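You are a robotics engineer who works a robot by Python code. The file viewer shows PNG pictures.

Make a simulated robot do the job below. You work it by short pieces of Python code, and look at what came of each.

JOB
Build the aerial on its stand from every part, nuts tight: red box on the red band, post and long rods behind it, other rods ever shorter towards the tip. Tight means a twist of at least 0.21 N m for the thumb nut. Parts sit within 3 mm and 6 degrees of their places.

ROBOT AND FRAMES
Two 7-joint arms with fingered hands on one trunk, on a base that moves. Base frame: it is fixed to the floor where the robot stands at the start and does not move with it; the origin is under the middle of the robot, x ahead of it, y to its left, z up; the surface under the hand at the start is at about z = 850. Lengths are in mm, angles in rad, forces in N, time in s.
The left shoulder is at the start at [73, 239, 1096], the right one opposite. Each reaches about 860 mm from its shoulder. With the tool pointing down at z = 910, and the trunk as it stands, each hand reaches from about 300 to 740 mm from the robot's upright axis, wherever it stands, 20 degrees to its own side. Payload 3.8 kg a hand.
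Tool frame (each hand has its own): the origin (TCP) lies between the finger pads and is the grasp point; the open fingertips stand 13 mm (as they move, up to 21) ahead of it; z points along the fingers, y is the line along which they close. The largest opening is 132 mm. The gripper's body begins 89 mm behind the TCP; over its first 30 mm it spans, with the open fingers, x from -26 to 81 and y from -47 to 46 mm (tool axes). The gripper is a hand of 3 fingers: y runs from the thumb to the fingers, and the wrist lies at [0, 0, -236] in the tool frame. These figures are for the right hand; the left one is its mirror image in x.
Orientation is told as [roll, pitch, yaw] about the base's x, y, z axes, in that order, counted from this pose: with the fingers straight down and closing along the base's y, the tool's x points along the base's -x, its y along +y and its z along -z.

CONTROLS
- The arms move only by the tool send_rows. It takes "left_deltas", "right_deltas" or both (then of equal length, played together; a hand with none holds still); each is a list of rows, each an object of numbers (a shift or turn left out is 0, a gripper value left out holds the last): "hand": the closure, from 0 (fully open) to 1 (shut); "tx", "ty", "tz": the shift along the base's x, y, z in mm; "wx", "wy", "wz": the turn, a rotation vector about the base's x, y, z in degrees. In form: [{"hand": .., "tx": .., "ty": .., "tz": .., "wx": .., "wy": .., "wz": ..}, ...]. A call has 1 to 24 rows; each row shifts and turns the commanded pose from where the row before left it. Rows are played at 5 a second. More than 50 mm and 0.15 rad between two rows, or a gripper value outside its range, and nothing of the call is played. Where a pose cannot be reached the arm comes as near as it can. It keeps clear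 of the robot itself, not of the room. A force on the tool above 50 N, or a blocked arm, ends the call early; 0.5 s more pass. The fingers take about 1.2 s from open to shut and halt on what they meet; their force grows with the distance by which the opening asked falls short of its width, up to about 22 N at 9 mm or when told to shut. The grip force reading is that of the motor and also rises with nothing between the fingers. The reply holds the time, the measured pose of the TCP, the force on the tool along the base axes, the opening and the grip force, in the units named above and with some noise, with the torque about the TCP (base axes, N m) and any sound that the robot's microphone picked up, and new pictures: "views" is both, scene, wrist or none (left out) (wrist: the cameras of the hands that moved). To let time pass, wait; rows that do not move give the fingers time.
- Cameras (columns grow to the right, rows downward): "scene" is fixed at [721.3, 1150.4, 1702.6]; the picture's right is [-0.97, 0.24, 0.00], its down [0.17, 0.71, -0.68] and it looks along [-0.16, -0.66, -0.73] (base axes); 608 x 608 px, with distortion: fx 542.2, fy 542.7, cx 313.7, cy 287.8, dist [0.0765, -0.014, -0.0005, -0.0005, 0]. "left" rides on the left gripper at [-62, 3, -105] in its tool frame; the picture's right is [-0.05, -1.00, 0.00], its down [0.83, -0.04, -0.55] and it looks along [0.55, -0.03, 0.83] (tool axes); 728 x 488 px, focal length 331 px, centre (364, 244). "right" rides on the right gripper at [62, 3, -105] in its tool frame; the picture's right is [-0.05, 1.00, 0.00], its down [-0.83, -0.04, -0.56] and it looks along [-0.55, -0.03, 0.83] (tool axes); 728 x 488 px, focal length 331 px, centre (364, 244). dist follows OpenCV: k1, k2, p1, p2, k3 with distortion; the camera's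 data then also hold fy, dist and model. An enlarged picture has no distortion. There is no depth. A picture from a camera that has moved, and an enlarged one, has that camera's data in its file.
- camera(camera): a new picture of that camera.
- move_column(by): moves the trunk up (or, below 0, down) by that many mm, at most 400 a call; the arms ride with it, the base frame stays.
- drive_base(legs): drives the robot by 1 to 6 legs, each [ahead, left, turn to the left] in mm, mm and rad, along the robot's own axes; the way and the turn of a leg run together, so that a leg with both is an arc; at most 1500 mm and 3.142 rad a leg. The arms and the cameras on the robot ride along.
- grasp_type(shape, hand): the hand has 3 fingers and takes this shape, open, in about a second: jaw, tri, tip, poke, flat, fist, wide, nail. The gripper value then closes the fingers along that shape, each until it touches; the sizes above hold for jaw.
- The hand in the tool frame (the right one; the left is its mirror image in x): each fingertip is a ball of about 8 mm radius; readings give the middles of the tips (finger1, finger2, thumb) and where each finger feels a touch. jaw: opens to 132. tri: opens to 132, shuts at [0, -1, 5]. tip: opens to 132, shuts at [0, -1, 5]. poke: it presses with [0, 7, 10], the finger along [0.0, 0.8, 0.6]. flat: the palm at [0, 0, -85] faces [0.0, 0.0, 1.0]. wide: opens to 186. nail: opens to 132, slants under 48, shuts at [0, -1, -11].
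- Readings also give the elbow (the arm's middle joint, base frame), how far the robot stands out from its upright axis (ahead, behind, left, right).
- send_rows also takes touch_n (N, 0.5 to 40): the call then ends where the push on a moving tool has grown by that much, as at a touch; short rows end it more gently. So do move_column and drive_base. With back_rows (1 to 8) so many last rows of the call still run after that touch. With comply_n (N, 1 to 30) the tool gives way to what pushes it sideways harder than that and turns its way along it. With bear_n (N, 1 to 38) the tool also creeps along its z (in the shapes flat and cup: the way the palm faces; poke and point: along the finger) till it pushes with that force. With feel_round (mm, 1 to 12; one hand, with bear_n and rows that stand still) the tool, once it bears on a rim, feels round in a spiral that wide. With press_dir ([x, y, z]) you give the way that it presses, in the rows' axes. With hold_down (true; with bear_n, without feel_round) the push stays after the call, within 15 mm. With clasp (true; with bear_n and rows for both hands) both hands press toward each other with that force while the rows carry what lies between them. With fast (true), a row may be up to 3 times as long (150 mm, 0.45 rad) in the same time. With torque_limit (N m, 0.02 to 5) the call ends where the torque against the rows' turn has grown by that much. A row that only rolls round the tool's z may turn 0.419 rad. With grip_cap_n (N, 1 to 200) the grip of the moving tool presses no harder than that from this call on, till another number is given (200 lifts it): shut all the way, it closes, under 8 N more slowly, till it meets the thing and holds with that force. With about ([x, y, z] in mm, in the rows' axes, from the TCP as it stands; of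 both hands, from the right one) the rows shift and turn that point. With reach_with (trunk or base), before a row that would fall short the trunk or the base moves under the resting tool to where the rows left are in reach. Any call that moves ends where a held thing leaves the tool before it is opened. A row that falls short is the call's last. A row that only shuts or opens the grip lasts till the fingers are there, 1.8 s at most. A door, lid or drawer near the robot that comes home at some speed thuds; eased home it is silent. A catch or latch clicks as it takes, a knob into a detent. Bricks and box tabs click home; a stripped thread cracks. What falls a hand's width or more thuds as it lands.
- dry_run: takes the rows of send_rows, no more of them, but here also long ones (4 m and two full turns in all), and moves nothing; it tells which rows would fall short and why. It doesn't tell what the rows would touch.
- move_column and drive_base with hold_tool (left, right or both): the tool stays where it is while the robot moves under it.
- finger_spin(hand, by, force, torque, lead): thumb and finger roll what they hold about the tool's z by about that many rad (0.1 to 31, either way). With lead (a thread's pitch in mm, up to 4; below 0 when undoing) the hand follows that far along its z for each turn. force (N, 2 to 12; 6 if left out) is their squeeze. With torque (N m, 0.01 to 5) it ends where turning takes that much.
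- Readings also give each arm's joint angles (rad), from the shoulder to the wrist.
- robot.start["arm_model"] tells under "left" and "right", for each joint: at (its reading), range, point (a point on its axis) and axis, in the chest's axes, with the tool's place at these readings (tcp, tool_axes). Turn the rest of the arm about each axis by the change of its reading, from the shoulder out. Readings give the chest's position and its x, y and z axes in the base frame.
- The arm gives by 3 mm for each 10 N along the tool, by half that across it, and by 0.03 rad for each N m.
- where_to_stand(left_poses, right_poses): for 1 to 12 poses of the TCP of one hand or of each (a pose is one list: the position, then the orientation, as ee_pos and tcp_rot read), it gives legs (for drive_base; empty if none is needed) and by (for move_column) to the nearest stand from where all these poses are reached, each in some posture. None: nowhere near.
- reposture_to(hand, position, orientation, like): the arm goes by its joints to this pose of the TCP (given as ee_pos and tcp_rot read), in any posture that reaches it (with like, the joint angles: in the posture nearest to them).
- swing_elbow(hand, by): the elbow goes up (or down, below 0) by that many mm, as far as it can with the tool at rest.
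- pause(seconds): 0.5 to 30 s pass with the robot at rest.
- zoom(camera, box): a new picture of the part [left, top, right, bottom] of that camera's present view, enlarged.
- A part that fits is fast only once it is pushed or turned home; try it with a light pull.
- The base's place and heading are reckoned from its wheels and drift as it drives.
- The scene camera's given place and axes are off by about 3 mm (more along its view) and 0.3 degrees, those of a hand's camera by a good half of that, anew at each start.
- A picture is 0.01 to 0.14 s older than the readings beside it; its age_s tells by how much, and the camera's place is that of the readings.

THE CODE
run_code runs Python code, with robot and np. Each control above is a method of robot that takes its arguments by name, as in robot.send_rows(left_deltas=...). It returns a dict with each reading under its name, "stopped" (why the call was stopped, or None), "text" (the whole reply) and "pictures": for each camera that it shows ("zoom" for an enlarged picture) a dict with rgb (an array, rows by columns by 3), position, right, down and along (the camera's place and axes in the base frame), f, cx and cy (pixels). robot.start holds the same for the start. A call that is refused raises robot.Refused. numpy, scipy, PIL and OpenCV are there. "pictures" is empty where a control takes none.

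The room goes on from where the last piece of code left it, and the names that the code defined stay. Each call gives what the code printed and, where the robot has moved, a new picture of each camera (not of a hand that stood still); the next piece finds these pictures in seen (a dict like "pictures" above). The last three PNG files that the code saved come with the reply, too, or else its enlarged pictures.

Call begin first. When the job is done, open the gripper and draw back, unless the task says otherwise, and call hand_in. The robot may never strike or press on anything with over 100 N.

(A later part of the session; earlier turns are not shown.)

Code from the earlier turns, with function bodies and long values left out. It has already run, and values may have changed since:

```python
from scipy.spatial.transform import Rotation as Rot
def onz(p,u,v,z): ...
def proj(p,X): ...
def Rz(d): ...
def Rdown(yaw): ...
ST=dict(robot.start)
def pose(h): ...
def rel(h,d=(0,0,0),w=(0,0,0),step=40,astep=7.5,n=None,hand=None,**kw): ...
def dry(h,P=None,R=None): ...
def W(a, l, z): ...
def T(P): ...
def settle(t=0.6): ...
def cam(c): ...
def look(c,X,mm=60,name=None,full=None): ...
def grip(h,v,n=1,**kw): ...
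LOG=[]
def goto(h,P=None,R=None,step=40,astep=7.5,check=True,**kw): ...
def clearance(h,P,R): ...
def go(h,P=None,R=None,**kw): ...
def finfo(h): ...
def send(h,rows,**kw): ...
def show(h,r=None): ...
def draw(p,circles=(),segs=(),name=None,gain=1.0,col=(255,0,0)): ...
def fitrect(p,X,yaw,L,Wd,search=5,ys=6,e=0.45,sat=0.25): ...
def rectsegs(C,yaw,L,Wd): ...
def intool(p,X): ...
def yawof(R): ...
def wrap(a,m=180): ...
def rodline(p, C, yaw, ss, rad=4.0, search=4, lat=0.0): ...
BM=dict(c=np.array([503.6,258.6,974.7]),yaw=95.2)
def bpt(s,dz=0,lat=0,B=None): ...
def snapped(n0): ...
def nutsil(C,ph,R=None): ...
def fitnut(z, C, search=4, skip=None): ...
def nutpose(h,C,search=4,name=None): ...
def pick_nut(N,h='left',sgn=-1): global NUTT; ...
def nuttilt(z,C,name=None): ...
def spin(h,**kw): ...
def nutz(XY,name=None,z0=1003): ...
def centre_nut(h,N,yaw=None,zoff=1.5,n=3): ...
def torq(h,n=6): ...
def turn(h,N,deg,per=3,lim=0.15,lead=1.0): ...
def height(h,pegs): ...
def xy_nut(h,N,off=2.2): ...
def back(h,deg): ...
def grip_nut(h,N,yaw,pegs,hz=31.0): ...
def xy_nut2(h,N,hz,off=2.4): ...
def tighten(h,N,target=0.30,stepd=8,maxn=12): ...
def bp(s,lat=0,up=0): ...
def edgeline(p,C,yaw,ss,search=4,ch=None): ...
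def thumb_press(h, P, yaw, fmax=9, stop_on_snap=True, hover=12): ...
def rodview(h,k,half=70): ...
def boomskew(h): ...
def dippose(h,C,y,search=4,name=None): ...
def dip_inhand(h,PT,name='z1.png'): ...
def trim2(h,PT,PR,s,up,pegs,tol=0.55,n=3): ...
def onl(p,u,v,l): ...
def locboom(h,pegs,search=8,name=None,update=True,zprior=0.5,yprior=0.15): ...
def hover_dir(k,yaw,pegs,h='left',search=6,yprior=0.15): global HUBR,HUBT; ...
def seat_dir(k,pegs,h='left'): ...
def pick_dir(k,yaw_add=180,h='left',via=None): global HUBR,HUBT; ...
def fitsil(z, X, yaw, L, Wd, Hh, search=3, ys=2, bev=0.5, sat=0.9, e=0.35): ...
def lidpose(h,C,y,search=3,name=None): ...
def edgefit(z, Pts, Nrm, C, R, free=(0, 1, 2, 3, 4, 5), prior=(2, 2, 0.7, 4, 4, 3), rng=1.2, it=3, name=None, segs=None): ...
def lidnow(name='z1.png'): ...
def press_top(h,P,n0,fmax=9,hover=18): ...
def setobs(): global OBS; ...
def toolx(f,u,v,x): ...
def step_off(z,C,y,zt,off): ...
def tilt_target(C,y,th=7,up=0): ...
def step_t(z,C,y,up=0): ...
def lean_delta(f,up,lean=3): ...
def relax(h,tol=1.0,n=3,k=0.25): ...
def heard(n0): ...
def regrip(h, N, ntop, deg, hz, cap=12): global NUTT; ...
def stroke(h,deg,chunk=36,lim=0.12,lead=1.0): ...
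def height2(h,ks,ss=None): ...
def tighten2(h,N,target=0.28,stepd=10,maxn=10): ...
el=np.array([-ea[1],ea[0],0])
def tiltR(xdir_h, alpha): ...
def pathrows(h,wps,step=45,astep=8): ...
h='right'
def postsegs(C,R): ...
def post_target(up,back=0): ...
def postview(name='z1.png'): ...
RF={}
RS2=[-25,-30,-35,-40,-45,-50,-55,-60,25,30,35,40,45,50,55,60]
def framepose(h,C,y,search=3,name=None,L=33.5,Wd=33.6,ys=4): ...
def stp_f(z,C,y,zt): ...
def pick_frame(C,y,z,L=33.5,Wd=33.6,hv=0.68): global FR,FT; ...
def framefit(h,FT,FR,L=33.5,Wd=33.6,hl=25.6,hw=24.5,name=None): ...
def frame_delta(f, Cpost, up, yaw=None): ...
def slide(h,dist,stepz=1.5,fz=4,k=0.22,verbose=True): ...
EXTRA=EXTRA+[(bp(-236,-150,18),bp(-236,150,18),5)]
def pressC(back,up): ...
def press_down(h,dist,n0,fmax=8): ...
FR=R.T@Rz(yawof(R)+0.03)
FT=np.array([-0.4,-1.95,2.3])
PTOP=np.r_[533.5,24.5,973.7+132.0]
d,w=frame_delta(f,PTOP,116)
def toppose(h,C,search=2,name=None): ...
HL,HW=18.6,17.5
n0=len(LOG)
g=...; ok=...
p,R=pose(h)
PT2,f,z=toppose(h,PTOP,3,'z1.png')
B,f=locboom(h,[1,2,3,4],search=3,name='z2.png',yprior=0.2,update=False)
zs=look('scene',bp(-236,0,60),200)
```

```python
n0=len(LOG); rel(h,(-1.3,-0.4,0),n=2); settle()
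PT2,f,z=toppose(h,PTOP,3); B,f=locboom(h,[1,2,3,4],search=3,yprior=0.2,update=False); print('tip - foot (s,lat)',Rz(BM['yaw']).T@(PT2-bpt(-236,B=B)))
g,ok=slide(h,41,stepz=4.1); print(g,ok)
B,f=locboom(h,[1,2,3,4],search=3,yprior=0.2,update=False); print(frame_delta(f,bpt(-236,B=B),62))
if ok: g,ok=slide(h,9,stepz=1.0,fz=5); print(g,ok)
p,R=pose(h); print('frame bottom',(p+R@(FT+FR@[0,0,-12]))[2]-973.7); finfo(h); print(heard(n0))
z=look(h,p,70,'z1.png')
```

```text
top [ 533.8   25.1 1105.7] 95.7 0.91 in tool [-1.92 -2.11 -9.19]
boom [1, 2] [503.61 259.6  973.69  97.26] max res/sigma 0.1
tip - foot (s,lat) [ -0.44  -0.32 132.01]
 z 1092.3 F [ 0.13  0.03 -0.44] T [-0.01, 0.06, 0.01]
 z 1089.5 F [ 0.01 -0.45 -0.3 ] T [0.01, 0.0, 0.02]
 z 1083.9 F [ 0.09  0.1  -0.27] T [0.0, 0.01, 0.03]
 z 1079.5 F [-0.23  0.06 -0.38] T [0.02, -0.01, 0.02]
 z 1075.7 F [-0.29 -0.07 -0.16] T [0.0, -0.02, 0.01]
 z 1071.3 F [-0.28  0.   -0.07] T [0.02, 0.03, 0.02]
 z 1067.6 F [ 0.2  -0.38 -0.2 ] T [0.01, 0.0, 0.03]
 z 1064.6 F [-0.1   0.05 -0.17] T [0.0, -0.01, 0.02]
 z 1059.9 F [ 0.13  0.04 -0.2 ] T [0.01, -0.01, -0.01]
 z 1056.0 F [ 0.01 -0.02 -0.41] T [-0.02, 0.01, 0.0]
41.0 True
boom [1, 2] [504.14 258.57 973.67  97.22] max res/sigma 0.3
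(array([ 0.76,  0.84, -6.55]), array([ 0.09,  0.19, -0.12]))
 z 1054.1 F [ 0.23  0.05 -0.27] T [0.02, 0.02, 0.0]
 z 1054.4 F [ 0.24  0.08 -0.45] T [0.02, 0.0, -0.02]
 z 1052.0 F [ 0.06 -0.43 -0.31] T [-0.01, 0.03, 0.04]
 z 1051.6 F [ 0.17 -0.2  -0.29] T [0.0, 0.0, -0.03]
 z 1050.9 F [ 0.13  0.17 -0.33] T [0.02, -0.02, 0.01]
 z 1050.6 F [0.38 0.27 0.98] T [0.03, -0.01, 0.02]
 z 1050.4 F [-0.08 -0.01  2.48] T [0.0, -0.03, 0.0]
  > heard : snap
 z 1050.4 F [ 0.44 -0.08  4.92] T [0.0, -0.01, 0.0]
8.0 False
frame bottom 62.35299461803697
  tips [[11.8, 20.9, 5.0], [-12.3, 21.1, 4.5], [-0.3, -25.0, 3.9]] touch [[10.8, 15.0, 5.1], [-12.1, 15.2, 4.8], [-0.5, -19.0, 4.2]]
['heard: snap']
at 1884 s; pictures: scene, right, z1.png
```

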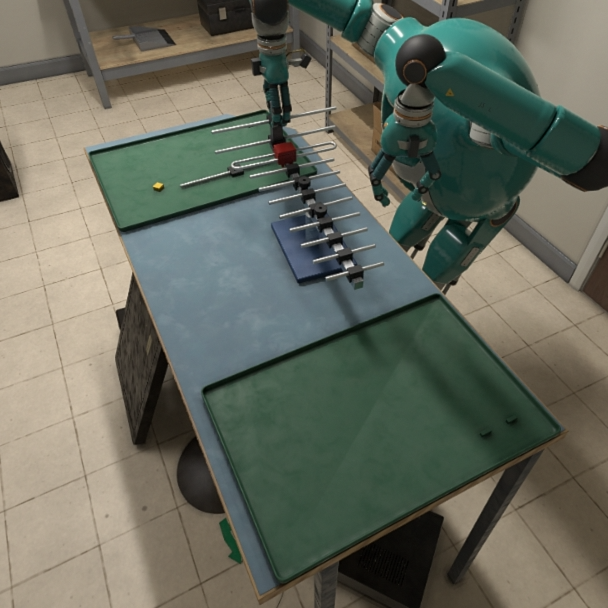

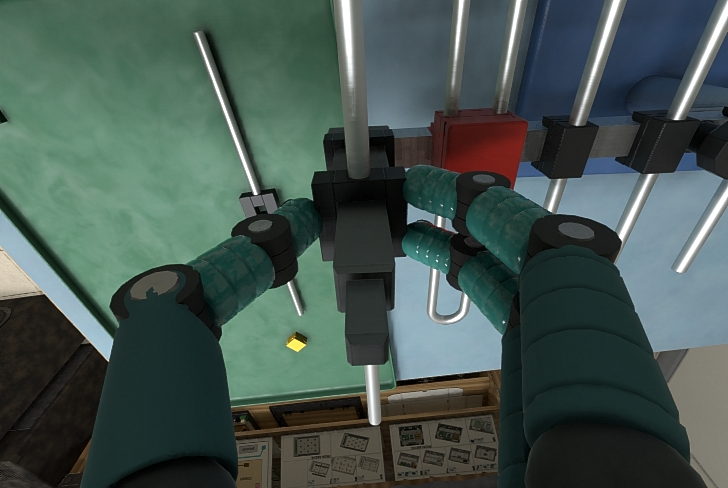

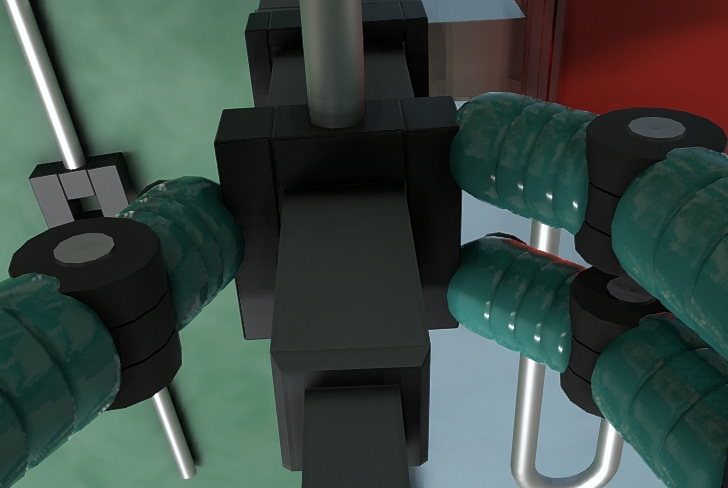

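```python
n0=len(LOG)
for i in range(4):
    r=send(h,[dict(tz=-0.5),{},{},{}]); show(h)
    if r[h+'_mean force'][2]>7 or heard(n0): break
zA=look(h,pose(h)[0],50,'z1.png')
for i in range(14):
    r=send(h,[dict(tz=0.5),{},{},{},{}]); F=np.array(r[h+'_mean force']); print(pose(h)[0][2],F)
    if F[2]<-1.3 or heard(n0) or pose(h)[0][2]>1053.5: break
    if np.hypot(*F[:2])>0.9: send(h,[dict(tx=float(F[0]*.2),ty=float(F[1]*.2))])
zB=look(h,pose(h)[0],50,'z2.png'); print(heard(n0))
```

```text
right pos [ 533.    26.1 1050.4] rpy [ 1.5 -0.4  7.3] F [ 0.54 -0.16  4.27] T [0.0, -0.02, -0.01] gap 28.8 gf 13.8
right pos [ 532.2   26.7 1048.9] rpy [ 1.4 -0.6  7.3] F [ 0.54 -0.55  6.41] T [0.0, 0.0, -0.02] gap 28.9 gf 14.6
right pos [ 532.2   26.7 1048.9] rpy [ 1.4 -0.6  7.3] F [ 0.63 -0.36  6.81] T [-0.05, 0.01, -0.01] gap 28.9 gf 13.9
right pos [ 532.1   26.7 1048.7] rpy [ 1.4 -0.6  7.3] F [ 0.68 -0.4   8.76] T [-0.05, 0.01, 0.02] gap 29.3 gf 14.7
1048.8 [ 0.48 -0.37  7.31]
1048.8 [ 0.77 -0.79  6.97]
1049.0 [ 0.22 -0.33  5.53]
1049.0 [-0.99 -0.17  4.79]
1049.1 [0.54 0.55 3.06]
1049.1 [0.33 0.22 3.15]
1049.1 [0.46 0.2  3.1 ]
1049.4 [0.2  0.21 1.23]
1049.4 [0.08 0.   0.59]
1050.7 [-0.09  1.75 -0.86]
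1050.6 [ 0.2   0.69 -0.54]
1052.6 [ 0.35  0.32 -0.75]
1052.6 [-0.26  0.21 -0.54]
1053.1 [-0.28  0.21 -0.46]
[]
at 1904 s; pictures: scene, z1.png, z2.png
```

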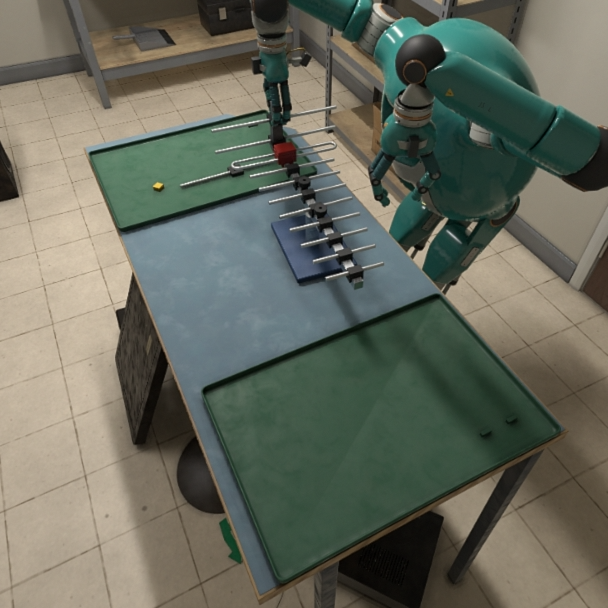

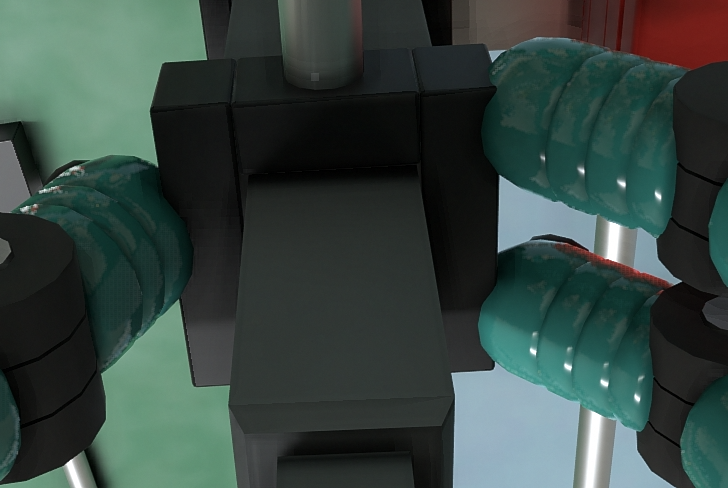

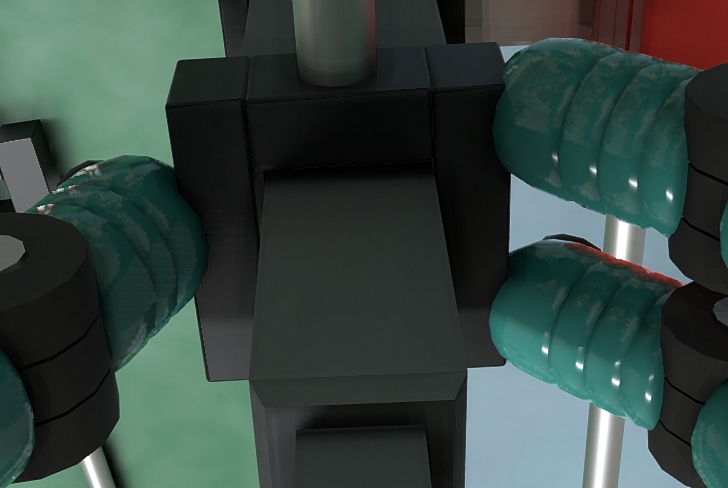

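```python
n0=len(LOG)
for i in range(8):
    r=send(h,[dict(tz=-0.7),{},{},{}]); F=np.array(r[h+'_mean force']); print(pose(h)[0][2],F)
    if F[2]>0.3: break
    if np.hypot(*F[:2])>0.9: send(h,[dict(tx=float(F[0]*.2),ty=float(F[1]*.2))])
grip(h,0.68,3,grip_cap_n=200); settle(); show(h); print(heard(n0))
r=rel(h,(0,0,95),step=6,touch_n=2.5); settle()
EXTRA=EXTRA+[(bp(-236,-150,68),bp(-236,150,68),5)]; setobs()
C,y=RF[3]; print(np.round(T(C)), 'clear',clearance(h,np.r_[C[:2],1150],Rdown(y)))
go(h,np.r_[C[:2],1150],Rdown(y),step=25); print('clear down',clearance(h,np.r_[C[:2],868],Rdown(y)))
go(h,np.r_[C[:2],912],step=20); settle(); print(ST[h+'_joint angles'],ST[h+'_elbow'])
C,y,z,s=framepose(h,C,y,6,'z1.png'); print(heard(n0))
```

```text
1053.1 [-0.1   0.24 -0.25]
1051.3 [ 0.12 -0.07 -0.21]
1050.2 [ 0.27  0.02 -0.37]
1050.3 [-0.1  -0.04 -0.12]
1049.9 [0.33 0.01 1.92]
right pos [ 532.1   24.8 1049.6] rpy [ 1.5 -0.4  7.2] F [-0.06  0.18 -0.31] T [0.01, 0.0, 0.0] gap 41.8 gf 0.0
[]
[ 605. -208.  866.] clear 10.859165492713906
clear down 31.050908654106053
[2.061, 1.197, -1.58, 1.754, 1.801, -1.4, -0.604] [502.1, -328.3, 1190.4]
frame [632.67 -64.09 866.  ] 13.0 14.0 score 0.87 rod off 1.15 0.16 15 in tool [ 2.03  0.85 43.94] dyaw 0.93
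[]
at 1921 s; pictures: scene, right, z1.png
```

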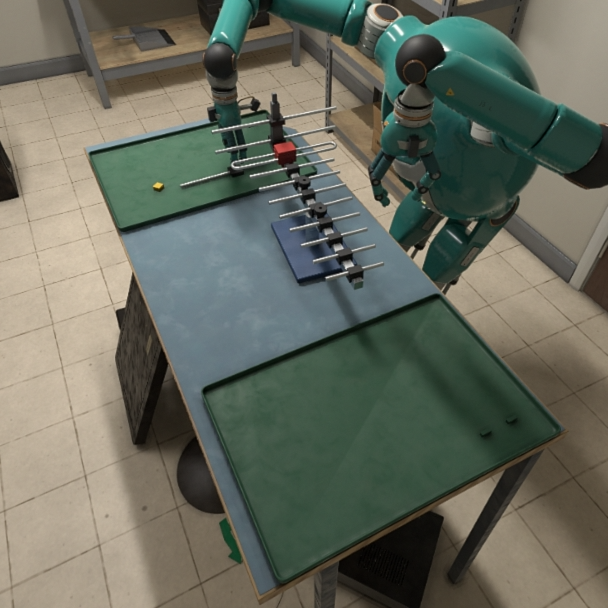

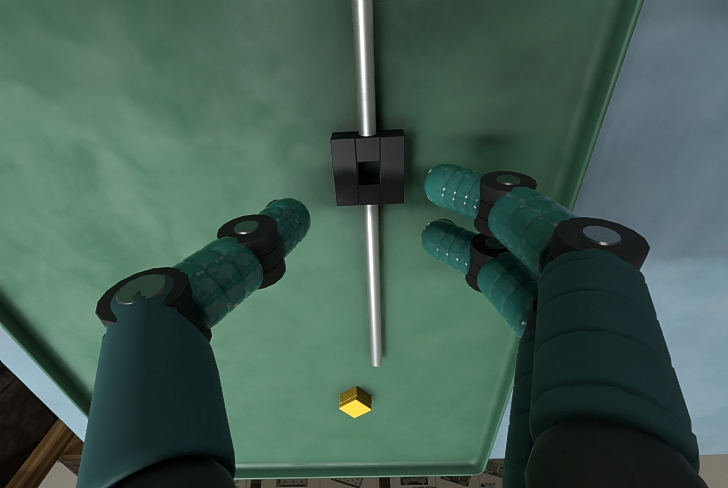

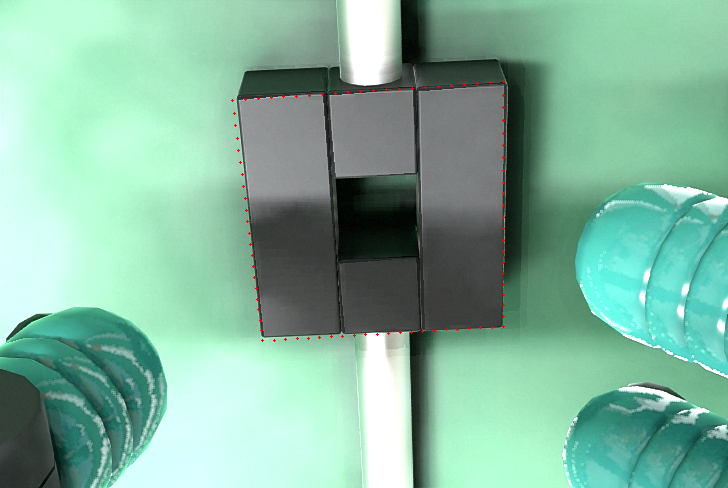

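```python
def framepose(h,C,y,search=3,name=None,L=33.5,Wd=33.6,ys=4):
    f=cam(h); z=look(h,C,65,full=f); C2,y2,s=fitrect(z,C,y,L,Wd,search=search,ys=ys,sat=0.6,e=0.35)
    zr=look(h,C2,140,full=f); o,y3,e,n=rodline(zr,C2-[0,0,6],y2,RS2,4.0,search=0.8)
    if e>0.15 or abs(o)>0.6: print('rod line poor',e,o); y3=y2-0.4
    C2,_,s=fitrect(z,C2,y3,L,Wd,search=0.5,ys=0,sat=0.6,e=0.35)
    if name: draw(z,segs=rectsegs(C2,y3,L,Wd),name=name,gain=2)
    print('frame',C2,round(y2,1),round(y3,2),'score',s,'rod off',round(o,2),e,n,'in tool',intool(z,C2),'dyaw',round(wrap(y3-yawof(z['tool'][1])),2))
    return C2,y3,z,s
C,y,z,s=framepose(h,C,13,2)
pick_frame(C,y,z)
FT2,FR2=framefit(h,FT,FR,name='z2.png'); print(FT,FT2)
```

```text
rod line poor 0.16 1.1683040673125091
frame [632.57 -64.09 866.  ] 12.9 12.5 score 0.86 rod off 1.17 0.16 15 in tool [ 2.13  0.87 43.94] dyaw -0.58
frame [633.27 -63.79 866.  ] 13.0 12.78 score 0.81 rod off -0.06 0.04 15 in tool [ 0.06 -0.4  22.83] dyaw 0.13
rod line poor 0.2 -2.4101938340355206e-14
frame [632.47 -64.79 866.  ] 13.0 12.58 score 0.83 rod off -0.0 0.2 15 in tool [0.23 0.32 7.17] dyaw -0.12
frame [633.27 -64.19 866.  ] 13.1 12.86 score 0.83 rod off -0.04 0.05 15 in tool [-1.05 -0.2   8.19] dyaw 0.15
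rod line poor 0.2 -2.410111438382926e-14
frame [632.97 -64.19 866.  ] 13.1 12.66 score 0.84 rod off -0.0 0.2 15 in tool [0.21 0.16 7.52] dyaw -0.15
STOPPED: stopped in row 9 (right hand): the force on the tool changed by as much as was asked; the commanded pose now l
right pos [633.8 -64.5 868.7] rpy [ 1.7 -0.3 12.7] F [-0.14 -0.56  0.11] T [-0.01, -0.01, 0.02] gap 41.8 gf 0.0
  tips [[12.6, 28.9, 5.0], [-11.9, 28.8, 5.5], [-0.3, -30.0, 4.1]] touch [None, None, [3.7, -34.7, 14.4]]
right pos [633.8 -64.5 868.5] rpy [ 1.7 -0.3 12.7] F [-0.32 -0.24 -0.2 ] T [0.0, -0.02, 0.02] gap 29.7 gf 13.8
  tips [[11.7, 22.9, 4.9], [-11.8, 22.6, 4.6], [-0.1, -21.7, 4.5]] touch [[11.7, 17.5, 5.2], [-12.1, 17.4, 5.0], [0.0, -17.5, 4.7]]
frame [633.87 -64.79 866.  ] 13.2 12.4 score 0.72 rod off -0.26 0.03 15 in tool [-0.31 -0.03  3.53] dyaw -0.32
right pos [634.  -63.8 883.8] rpy [ 1.7 -0.3 12.7] F [ 0.12 -0.07 -0.32] T [-0.01, 0.0, 0.0] gap 29.7 gf 13.9
  tips [[11.7, 22.9, 4.9], [-11.8, 22.6, 4.6], [-0.1, -21.7, 4.5]] touch [[11.7, 17.2, 4.3], [-11.4, 17.5, 5.2], [0.3, -17.3, 3.4]]
frame [633.97 -64.46 880.62] 12.9 12.42 score 0.72 rod off -0.08 0.03 15 in tool [-0.34 -0.35  3.52] dyaw -0.33
framefit [ 1.07 -0.2   1.24  0.93  2.45 -0.1 ] 0.035
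[-0.34 -0.35  3.52] [ 0.73 -0.1   2.28]
at 1935 s; pictures: scene, right, z1.png, z2.png
```

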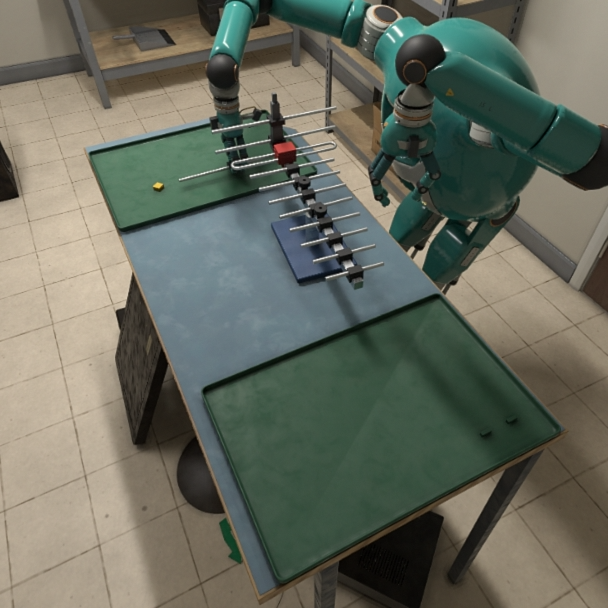

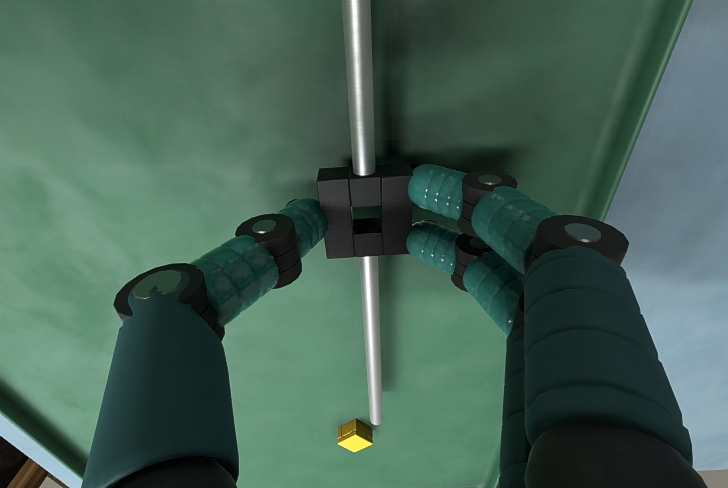

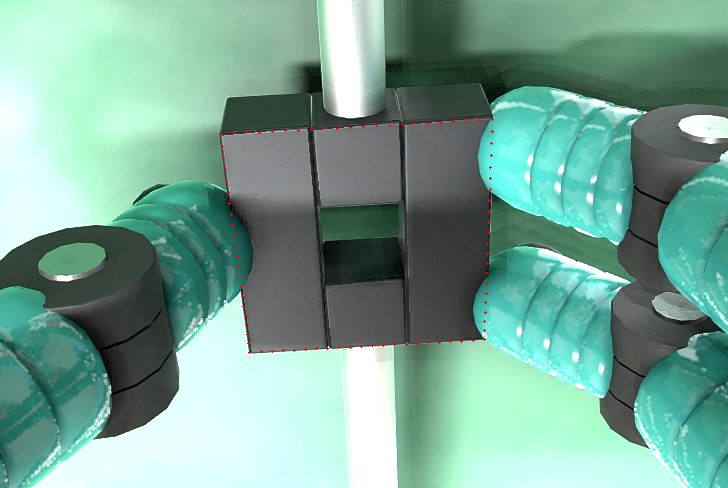

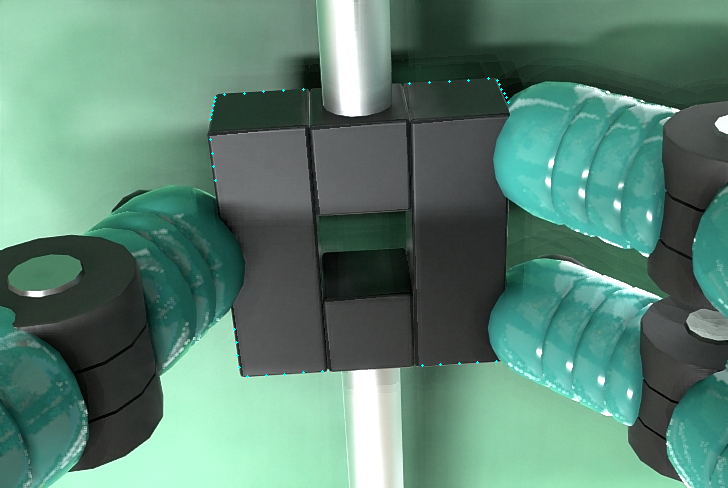

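```python
p,R=pose(h); FR=R.T@Rz(yawof(R)-0.33); FT=np.array([0.4-1.0,-0.15,2.3]); HL,HW=11.6,10.5
goto(h,np.r_[p[:2]-15*el[:2],1145],step=15)
f=cam(h); d,w=frame_delta(f,PTOP,132+16); p,R=pose(h); goto(h,p+d,Rot.from_rotvec(np.radians(w)).as_matrix()@R,step=15); settle(); finfo(h)
B,f=locboom(h,[1,2,3,4],search=3,yprior=0.2,update=False); Pf=bpt(-236,B=B); d,w=frame_delta(f,Pf,135.5); print(d,w)
rel(h,d*[1,1,0],w*(np.abs(w)>0.4),n=2); r=rel(h,d*[0,0,1],step=2,touch_n=2); settle(); show(h)
def tipview(up,name='z1.png'):
    B,f=locboom(h,[1,2,3,4],search=3,yprior=0.2,update=False); Pf=bpt(-236,B=B); Pt=np.r_[Pf[:2],973.7+132]
    z=look(h,Pt+[0,0,8],30,full=f); draw(z,segs=rectsegs(Pt,BM['yaw'],7.7,7.7),name=name,gain=2); draw(z,name='z2.png',gain=2); d,w=frame_delta(f,Pf,up); print('delta',d,w); return z,Pt,d
z,Pt,d=tipview(135.5)
```

```text
tips [[11.7, 22.9, 4.9], [-11.8, 22.6, 4.6], [-0.1, -21.7, 4.5]] touch [[11.8, 16.9, 5.0], [-12.4, 16.2, 4.6], [0.1, -16.6, 4.3]]
boom [1, 2, 4] [504.43 258.09 973.77  97.11] max res/sigma 0.6
[ -1.03  -0.23 -13.42] [0.06 0.08 0.1 ]
right pos [ 533.2   25.6 1123.4] rpy [ 1.6 -0.2  7.4] F [ 0.28 -0.24 -0.01] T [0.0, 0.0, 0.02] gap 29.7 gf 14.0
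boom [1, 2] [504.06 258.12 973.74  97.25] max res/sigma 0.3
delta [-0.02 -0.8   0.46] [ 0.05  0.12 -0.  ]
at 1945 s; pictures: scene, right, z1.png, z2.png
```

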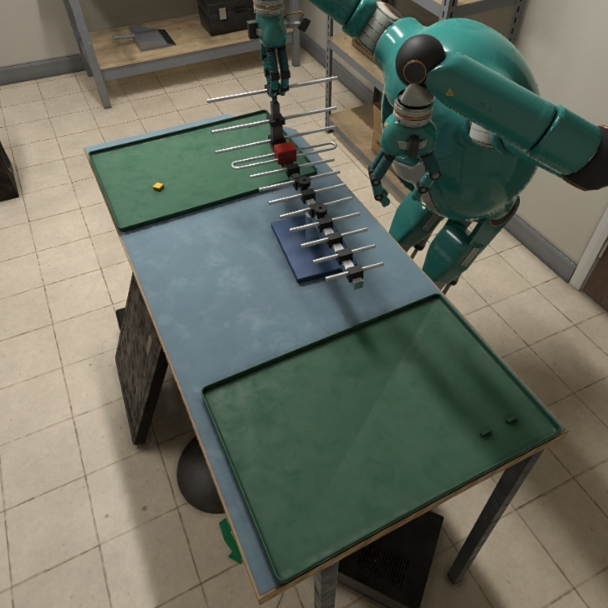

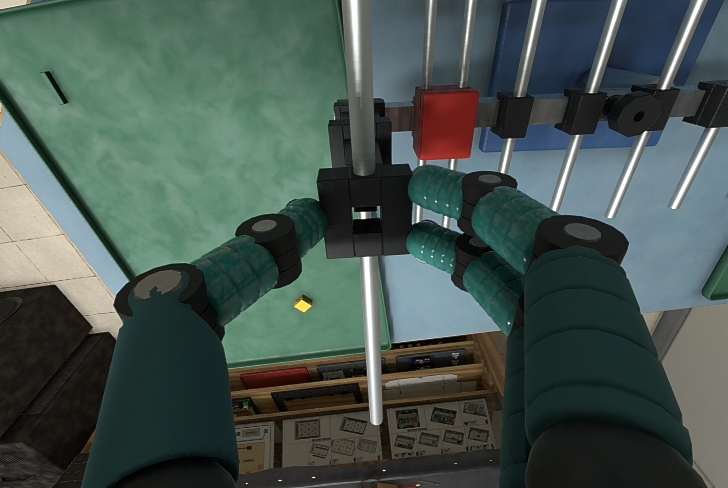

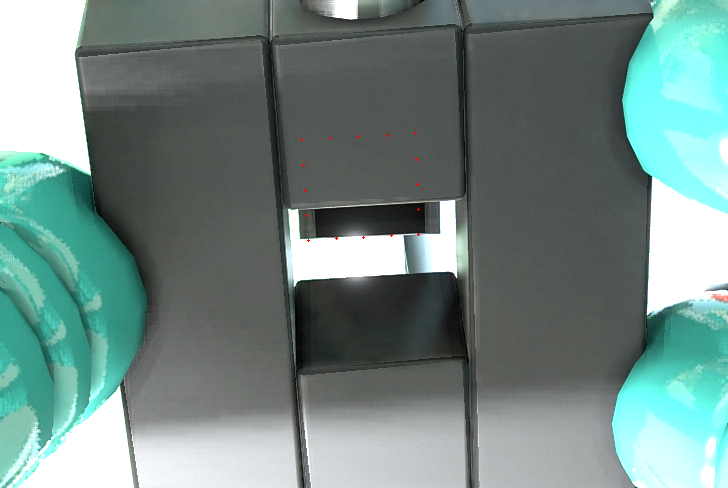

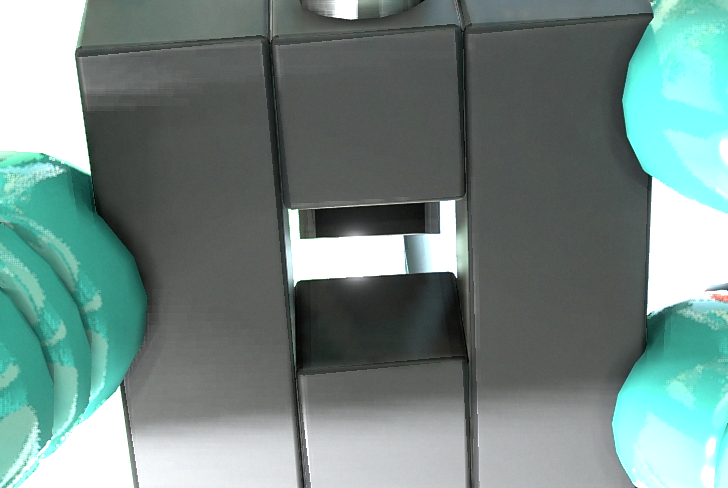

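```python
n0=len(LOG); rel(h,(0,-0.3,0),n=1)
g,ok=slide(h,8,stepz=1.0,fz=1.5); print(g,ok)
if ok: g,ok=slide(h,12,stepz=2.4,fz=1.5); print(g,ok)
if ok: g,ok=slide(h,7,stepz=0.8,fz=0.7); print(g,ok)
p,R=pose(h); print('frame bottom',(p+R@(FT+FR@[0,0,-12]))[2]-973.7); finfo(h); print(heard(n0))
z=look(h,p,60,'z1.png')
```

```text
z 1122.9 F [-0.12 -0.04 -0.09] T [0.05, 0.01, -0.01]
 z 1122.2 F [ 0.16  0.19 -0.47] T [0.02, 0.04, 0.0]
 z 1121.3 F [-0.31  0.1  -0.58] T [0.0, -0.02, 0.03]
 z 1120.2 F [0.   0.56 0.46] T [0.01, -0.01, -0.01]
 z 1118.5 F [0.2  0.75 0.26] T [0.0, 0.05, -0.02]
 z 1117.5 F [ 0.1   0.46 -0.26] T [0.01, 0.0, -0.02]
 z 1117.5 F [ 0.11  0.77 -0.38] T [0.0, 0.01, -0.01]
 z 1115.6 F [-0.16 -0.03 -0.47] T [-0.01, 0.03, 0.0]
8.0 True
  > heard : pop
 z 1113.4 F [-0.15  0.07  0.08] T [0.01, 0.01, -0.02]
2.4 False
frame bottom 125.39957037794147
  tips [[12.2, 22.1, 5.5], [-12.4, 21.8, 4.4], [0.5, -23.4, 4.4]] touch [[12.1, 16.6, 4.6], [-12.2, 16.5, 4.4], [-0.7, -17.3, 3.7]]
['heard: pop']
at 1955 s; pictures: scene, right, z1.png
```

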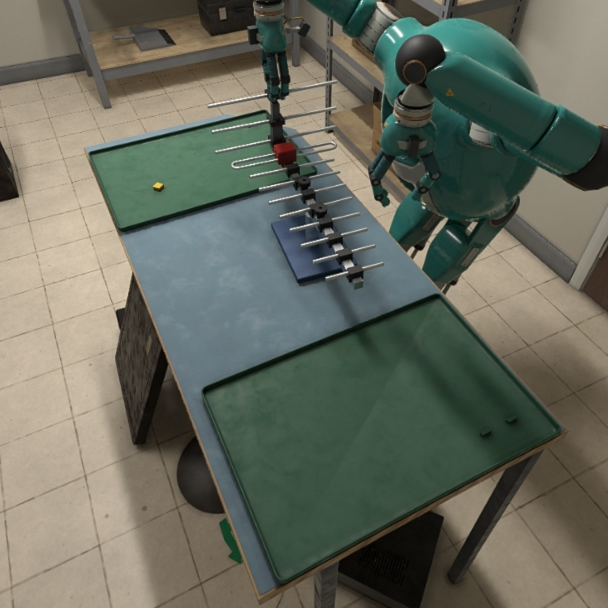

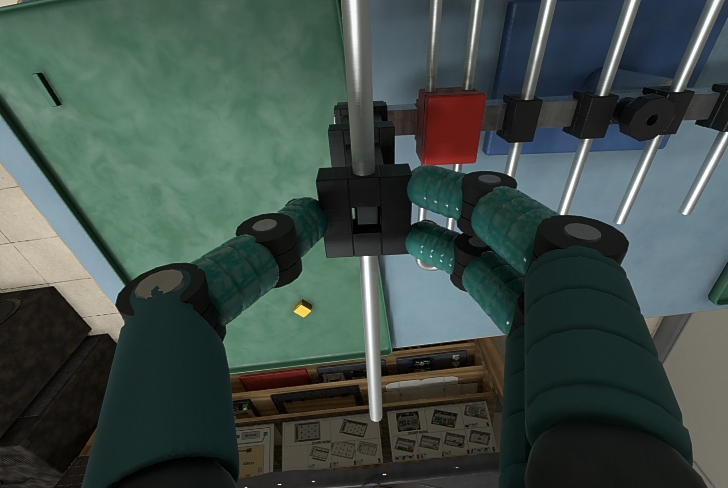

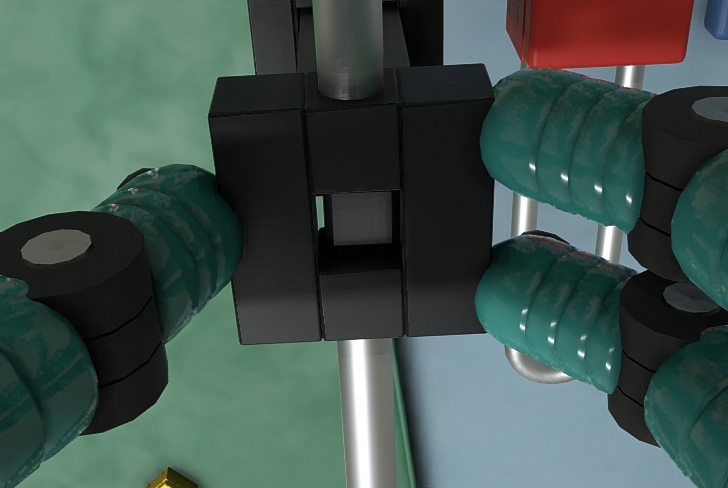

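```python
def lean(up,name=None):
    B,f=locboom(h,[1,2,3,4],search=3,yprior=0.2,update=False); Pf=bpt(-236,B=B); d,w=frame_delta(f,Pf,up); print('delta to foot',d,w); return d,Pf
d,Pf=lean(125); n0=len(LOG)
rel(h,(np.clip(d[0],-1,1),0.5,0),n=1)
g,ok=slide(h,10,stepz=2.5,fz=1.5); print(g,ok)
d,Pf=lean(112); PT2,f,z=toppose(h,np.r_[Pf[:2],973.7+132],2.5,'z1.png'); print('tip - foot',Rz(BM['yaw']).T@(PT2-Pf))
if ok: g,ok=slide(h,8,stepz=0.8,fz=6.5); print(g,ok)
p,R=pose(h); print('frame bottom',(p+R@(FT+FR@[0,0,-12]))[2]-973.7); finfo(h); print(heard(n0))
z=look(h,p,60,'z2.png')
```

```text
boom [1, 2] [504.03 258.89 973.7   97.22] max res/sigma 0.3
delta to foot [-0.    1.01 -0.1 ] [-0.05  0.02  0.17]
 z 1110.3 F [-0.03  0.05 -0.26] T [-0.02, -0.03, 0.01]
 z 1109.3 F [ 0.56  0.28 -0.24] T [-0.01, 0.0, -0.01]
 z 1105.8 F [ 0.03  0.22 -0.29] T [0.03, -0.02, -0.02]
 z 1103.8 F [-0.09  0.28 -0.23] T [0.07, -0.01, 0.02]
10.0 True
boom [1, 2] [504.46 258.35 973.69  97.23] max res/sigma 0.1
delta to foot [ 0.08  0.82 -3.84] [-0.04  0.09  0.05]
top [ 534.17   23.53 1105.7 ] 96.9 0.93 in tool [-0.71  0.08 -1.86]
tip - foot [ -0.69   0.09 132.01]
 z 1102.9 F [-0.03  0.02 -0.44] T [0.01, 0.01, 0.01]
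 z 1102.6 F [-0.02 -0.39 -0.16] T [0.02, 0.0, 0.02]
 z 1101.2 F [ 0.02  0.07 -0.41] T [0.01, 0.01, 0.01]
 z 1101.4 F [0.03 0.38 0.62] T [-0.02, -0.01, 0.01]
 z 1101.2 F [0.09 0.29 2.17] T [0.01, 0.04, -0.04]
 z 1101.2 F [-0.26  0.27  2.4 ] T [0.01, 0.04, -0.02]
  > heard : snap
 z 1101.1 F [ 0.29 -0.16  4.59] T [0.01, 0.01, -0.02]
5.6 False
frame bottom 113.10026513107664
  tips [[12.8, 22.9, 4.9], [-12.0, 23.3, 5.3], [0.5, -23.4, 4.4]] touch [[11.7, 16.5, 5.5], [-11.8, 17.1, 5.1], [0.2, -16.8, 4.6]]
['heard: snap']
at 1968 s; pictures: scene, right, z1.png, z2.png
```

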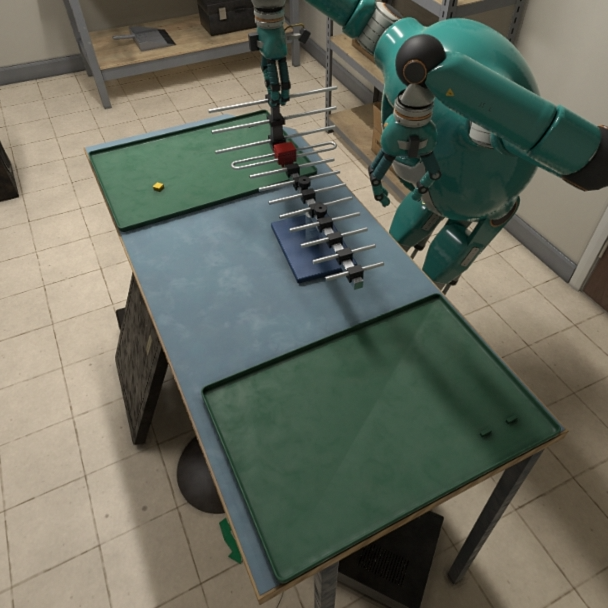

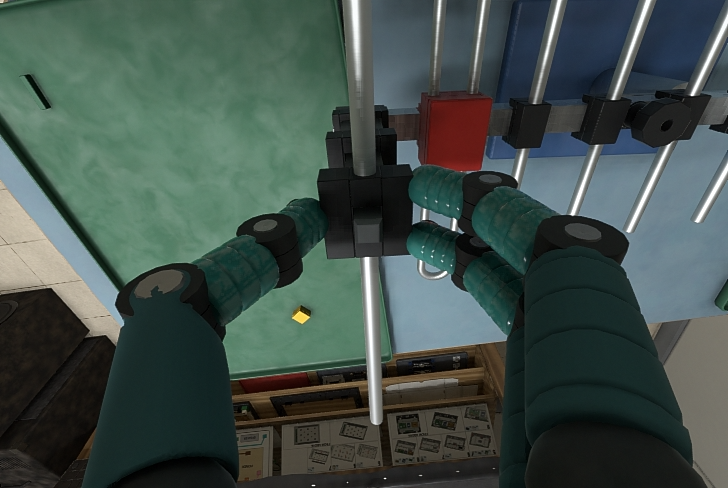

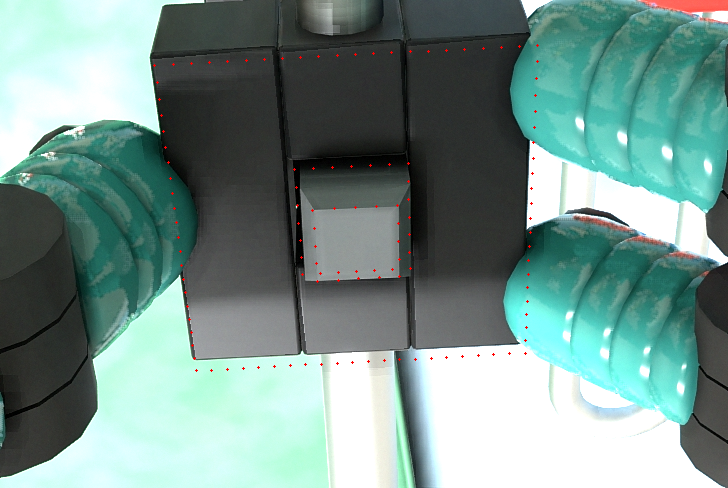

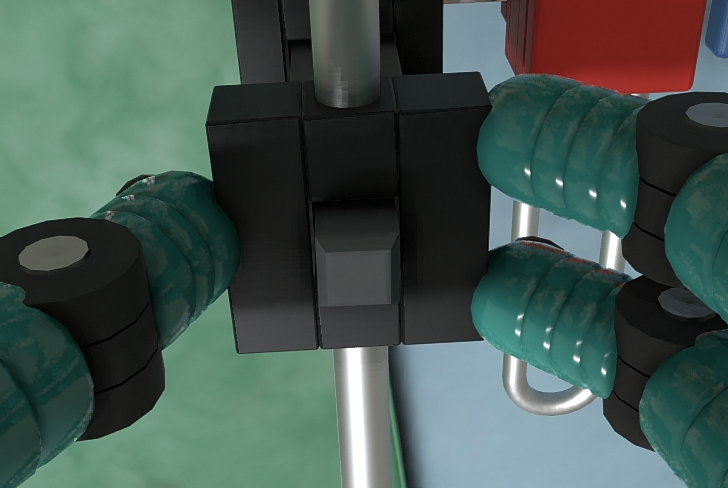

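```python
n0=len(LOG)
for i in range(4):
    r=send(h,[dict(tz=0.6),{},{},{}]); F=np.array(r[h+'_mean force']); print(F)
    if F[2]<1.2: break
grip(h,0.68,3,grip_cap_n=200); settle(); show(h); print(heard(n0))
r=rel(h,(0,0,55),step=5,touch_n=2.5); settle(); print(heard(n0))
EXTRA=EXTRA+[(bp(-236,-150,118),bp(-236,150,118),5),(bp(-236,-5,118),bp(-236,5,118),20)]; setobs()
f=cam(h); z=look(h,PTOP,70,'z1.png',full=f); zs=look('scene',bp(-200,0,60),380,'z2.png')
CAP=np.array([826,-35,866.]); print(proj(f,CAP))
goto(h,W(620,-260,1160),step=25); go(h,W(720,-250,1000),Rdown(13),step=25); settle()
f=cam(h); zc=look(h,CAP,60,'z3.png',full=f)
```

```text
[0.46 0.37 5.07]
[0.23 0.34 3.28]
[-0.45 -0.1   2.6 ]
[ 0.29 -0.08  0.99]
right pos [ 531.8   24.2 1101.4] rpy [ 1.7 -0.3  7.5] F [ 0.13 -0.24 -0.24] T [0.02, -0.02, -0.02] gap 41.7 gf 0.1
[]
[]
[307.75 288.15]
at 1982 s; pictures: scene, right, z1.png, z2.png, z3.png
```

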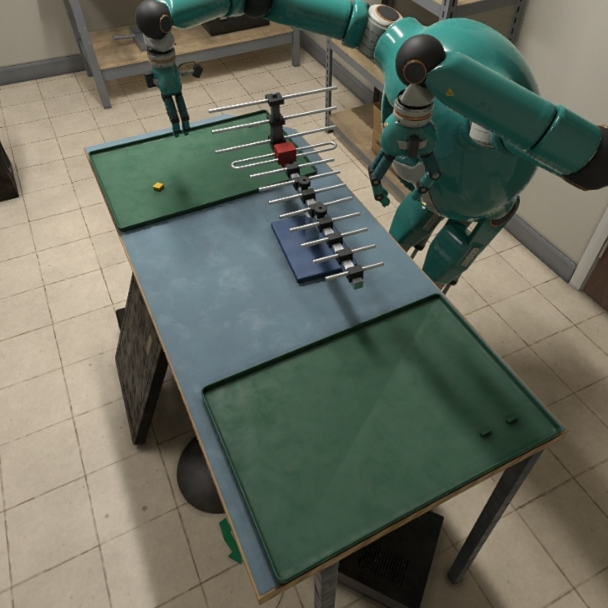

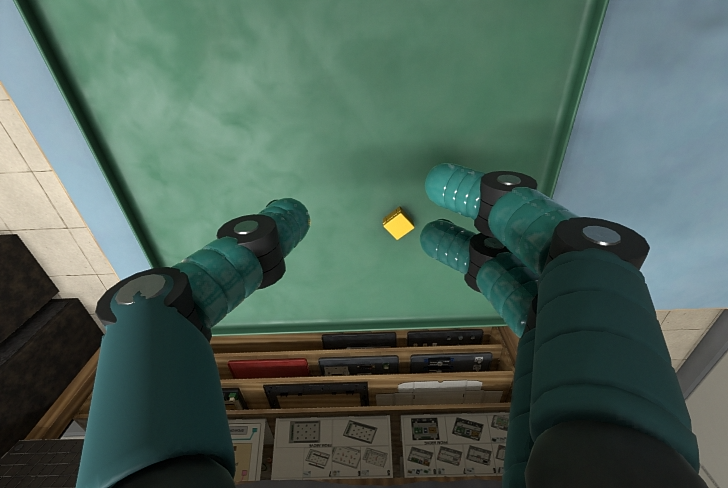

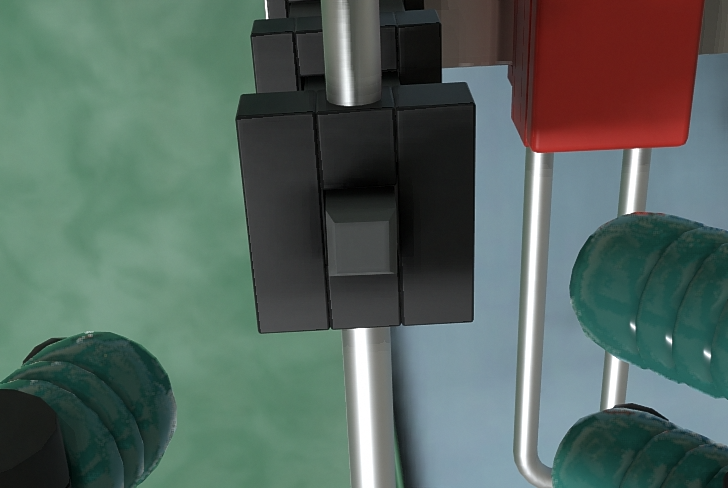

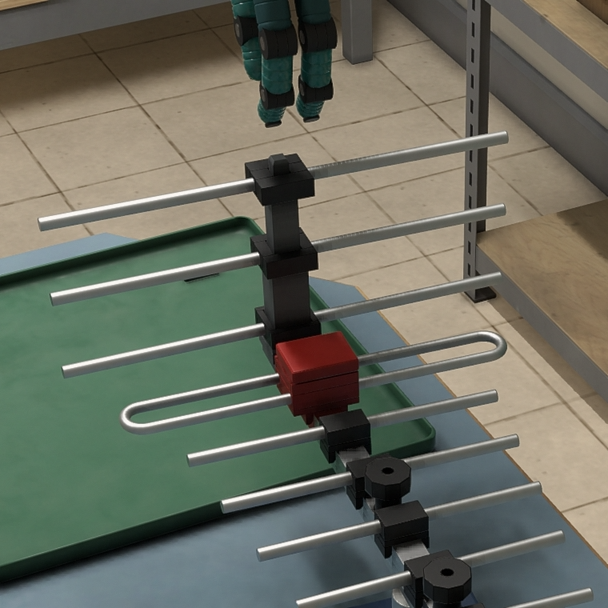

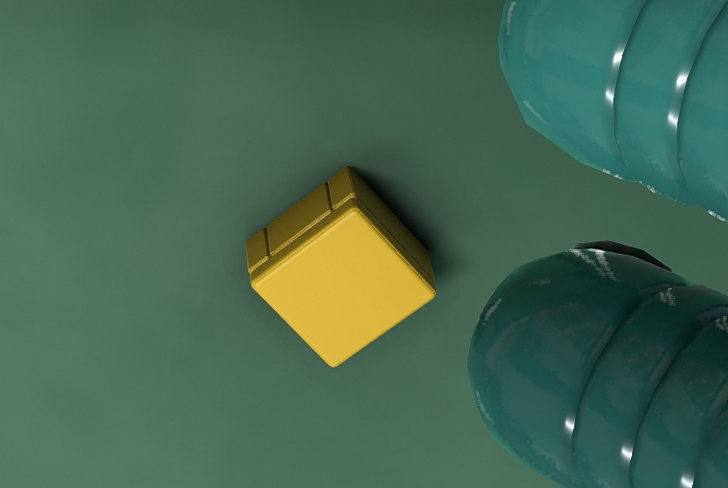

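```python
for zt in (865,866):
    Q=np.array([onz(zc,u,v,zt) for u,v in [(250,283),(356,205),(437,293),(333,368)]]); print([round(np.linalg.norm(Q[i]-Q[(i+1)%4]),2) for i in range(4)],Q.mean(0),[round(np.degrees(np.arctan2(*(Q[(i+1)%4]-Q[i])[1::-1])),1) for i in range(4)])
for zb in (852,854,856): print(zb,onz(zc,349,165,zb)-Q[1],onz(zc,245,241,zb)-Q[0])
CAP=Q.mean(0); yc=np.degrees(np.arctan2(*(Q[2]-Q[1])[1::-1]))
for yy in (yc,yc-90): print(round(yy),dry(h,np.r_[CAP[:2],868],Rdown(yy))[:260])
```

```text
[np.float64(18.87), np.float64(18.71), np.float64(18.88), np.float64(18.98)] [834.   -35.88 865.  ] [np.float64(141.2), np.float64(51.1), np.float64(-38.0), np.float64(-128.9)]
[np.float64(18.79), np.float64(18.63), np.float64(18.81), np.float64(18.9)] [833.44 -36.1  866.  ] [np.float64(141.2), np.float64(51.1), np.float64(-38.0), np.float64(-128.9)]
852 [  1.01   0.53 -14.  ] [  1.13   0.16 -14.  ]
854 [  0.03   0.11 -12.  ] [  0.04  -0.16 -12.  ]
856 [ -0.94  -0.3  -10.  ] [ -1.05  -0.48 -10.  ]
51 right hand would fall short: row 7, 8 (row 7: the arm is stretched; short by 7.0 mm and 0.017 rad; the last pose is in reach with the trunk moved by -100.0 mm; with reach_with the robot looks for a place from which the rows are in reach)
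right fingertips at th
-39 right hand would fall short: row 7, 8 (row 7: the arm is stretched; short by 7.0 mm and 0.035 rad; the last pose is in reach with the trunk moved by -100.0 mm; with reach_with the robot looks for a place from which the rows are in reach)
right fingertips at th
at 1982 s; pictures: scene
```

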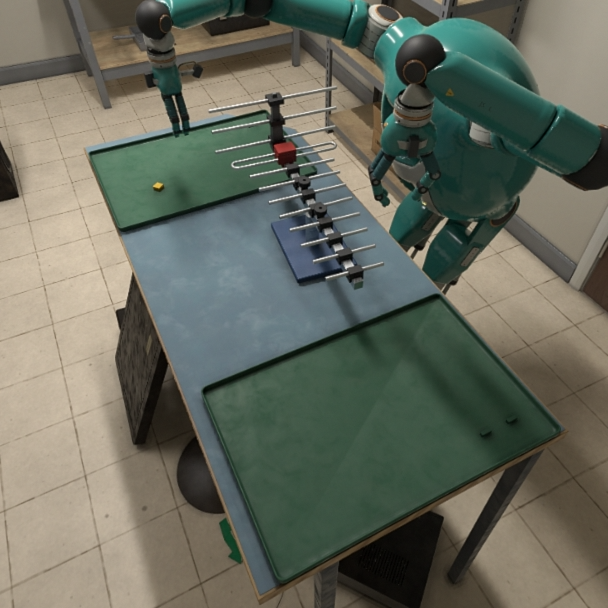

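```python
zs=look('scene',W(330,-30,1060),420,'z1.png')
segs=[(W(a,l,z0),W(a,l,z1)) for a,l,z0,z1 in [(303,-7,950,1200),(333,-7,950,1200),(374,-83,950,1200)]]
draw(zs,segs=segs,name='z1.png',gain=1.2); print(np.round(T(bp(-236,150,0))),np.round(T(bp(-178,137,0))),ST['robot x, y, heading'] if 'robot x, y, heading' in ST else '')
# left camera, turned to look back at the robot
goto('left',W(470,250,1130),Rdown(300),step=30); goto('left',W(480,200,1150),Rdown(345),step=30); fl=cam('left'); draw(fl,segs=segs,name='z2.png');
```

```text
[375. -83. 974.] [394. -27. 974.] [88.6, 9.6, 0.232]
at 1985 s; pictures: scene, left, z1.png, z2.png
```

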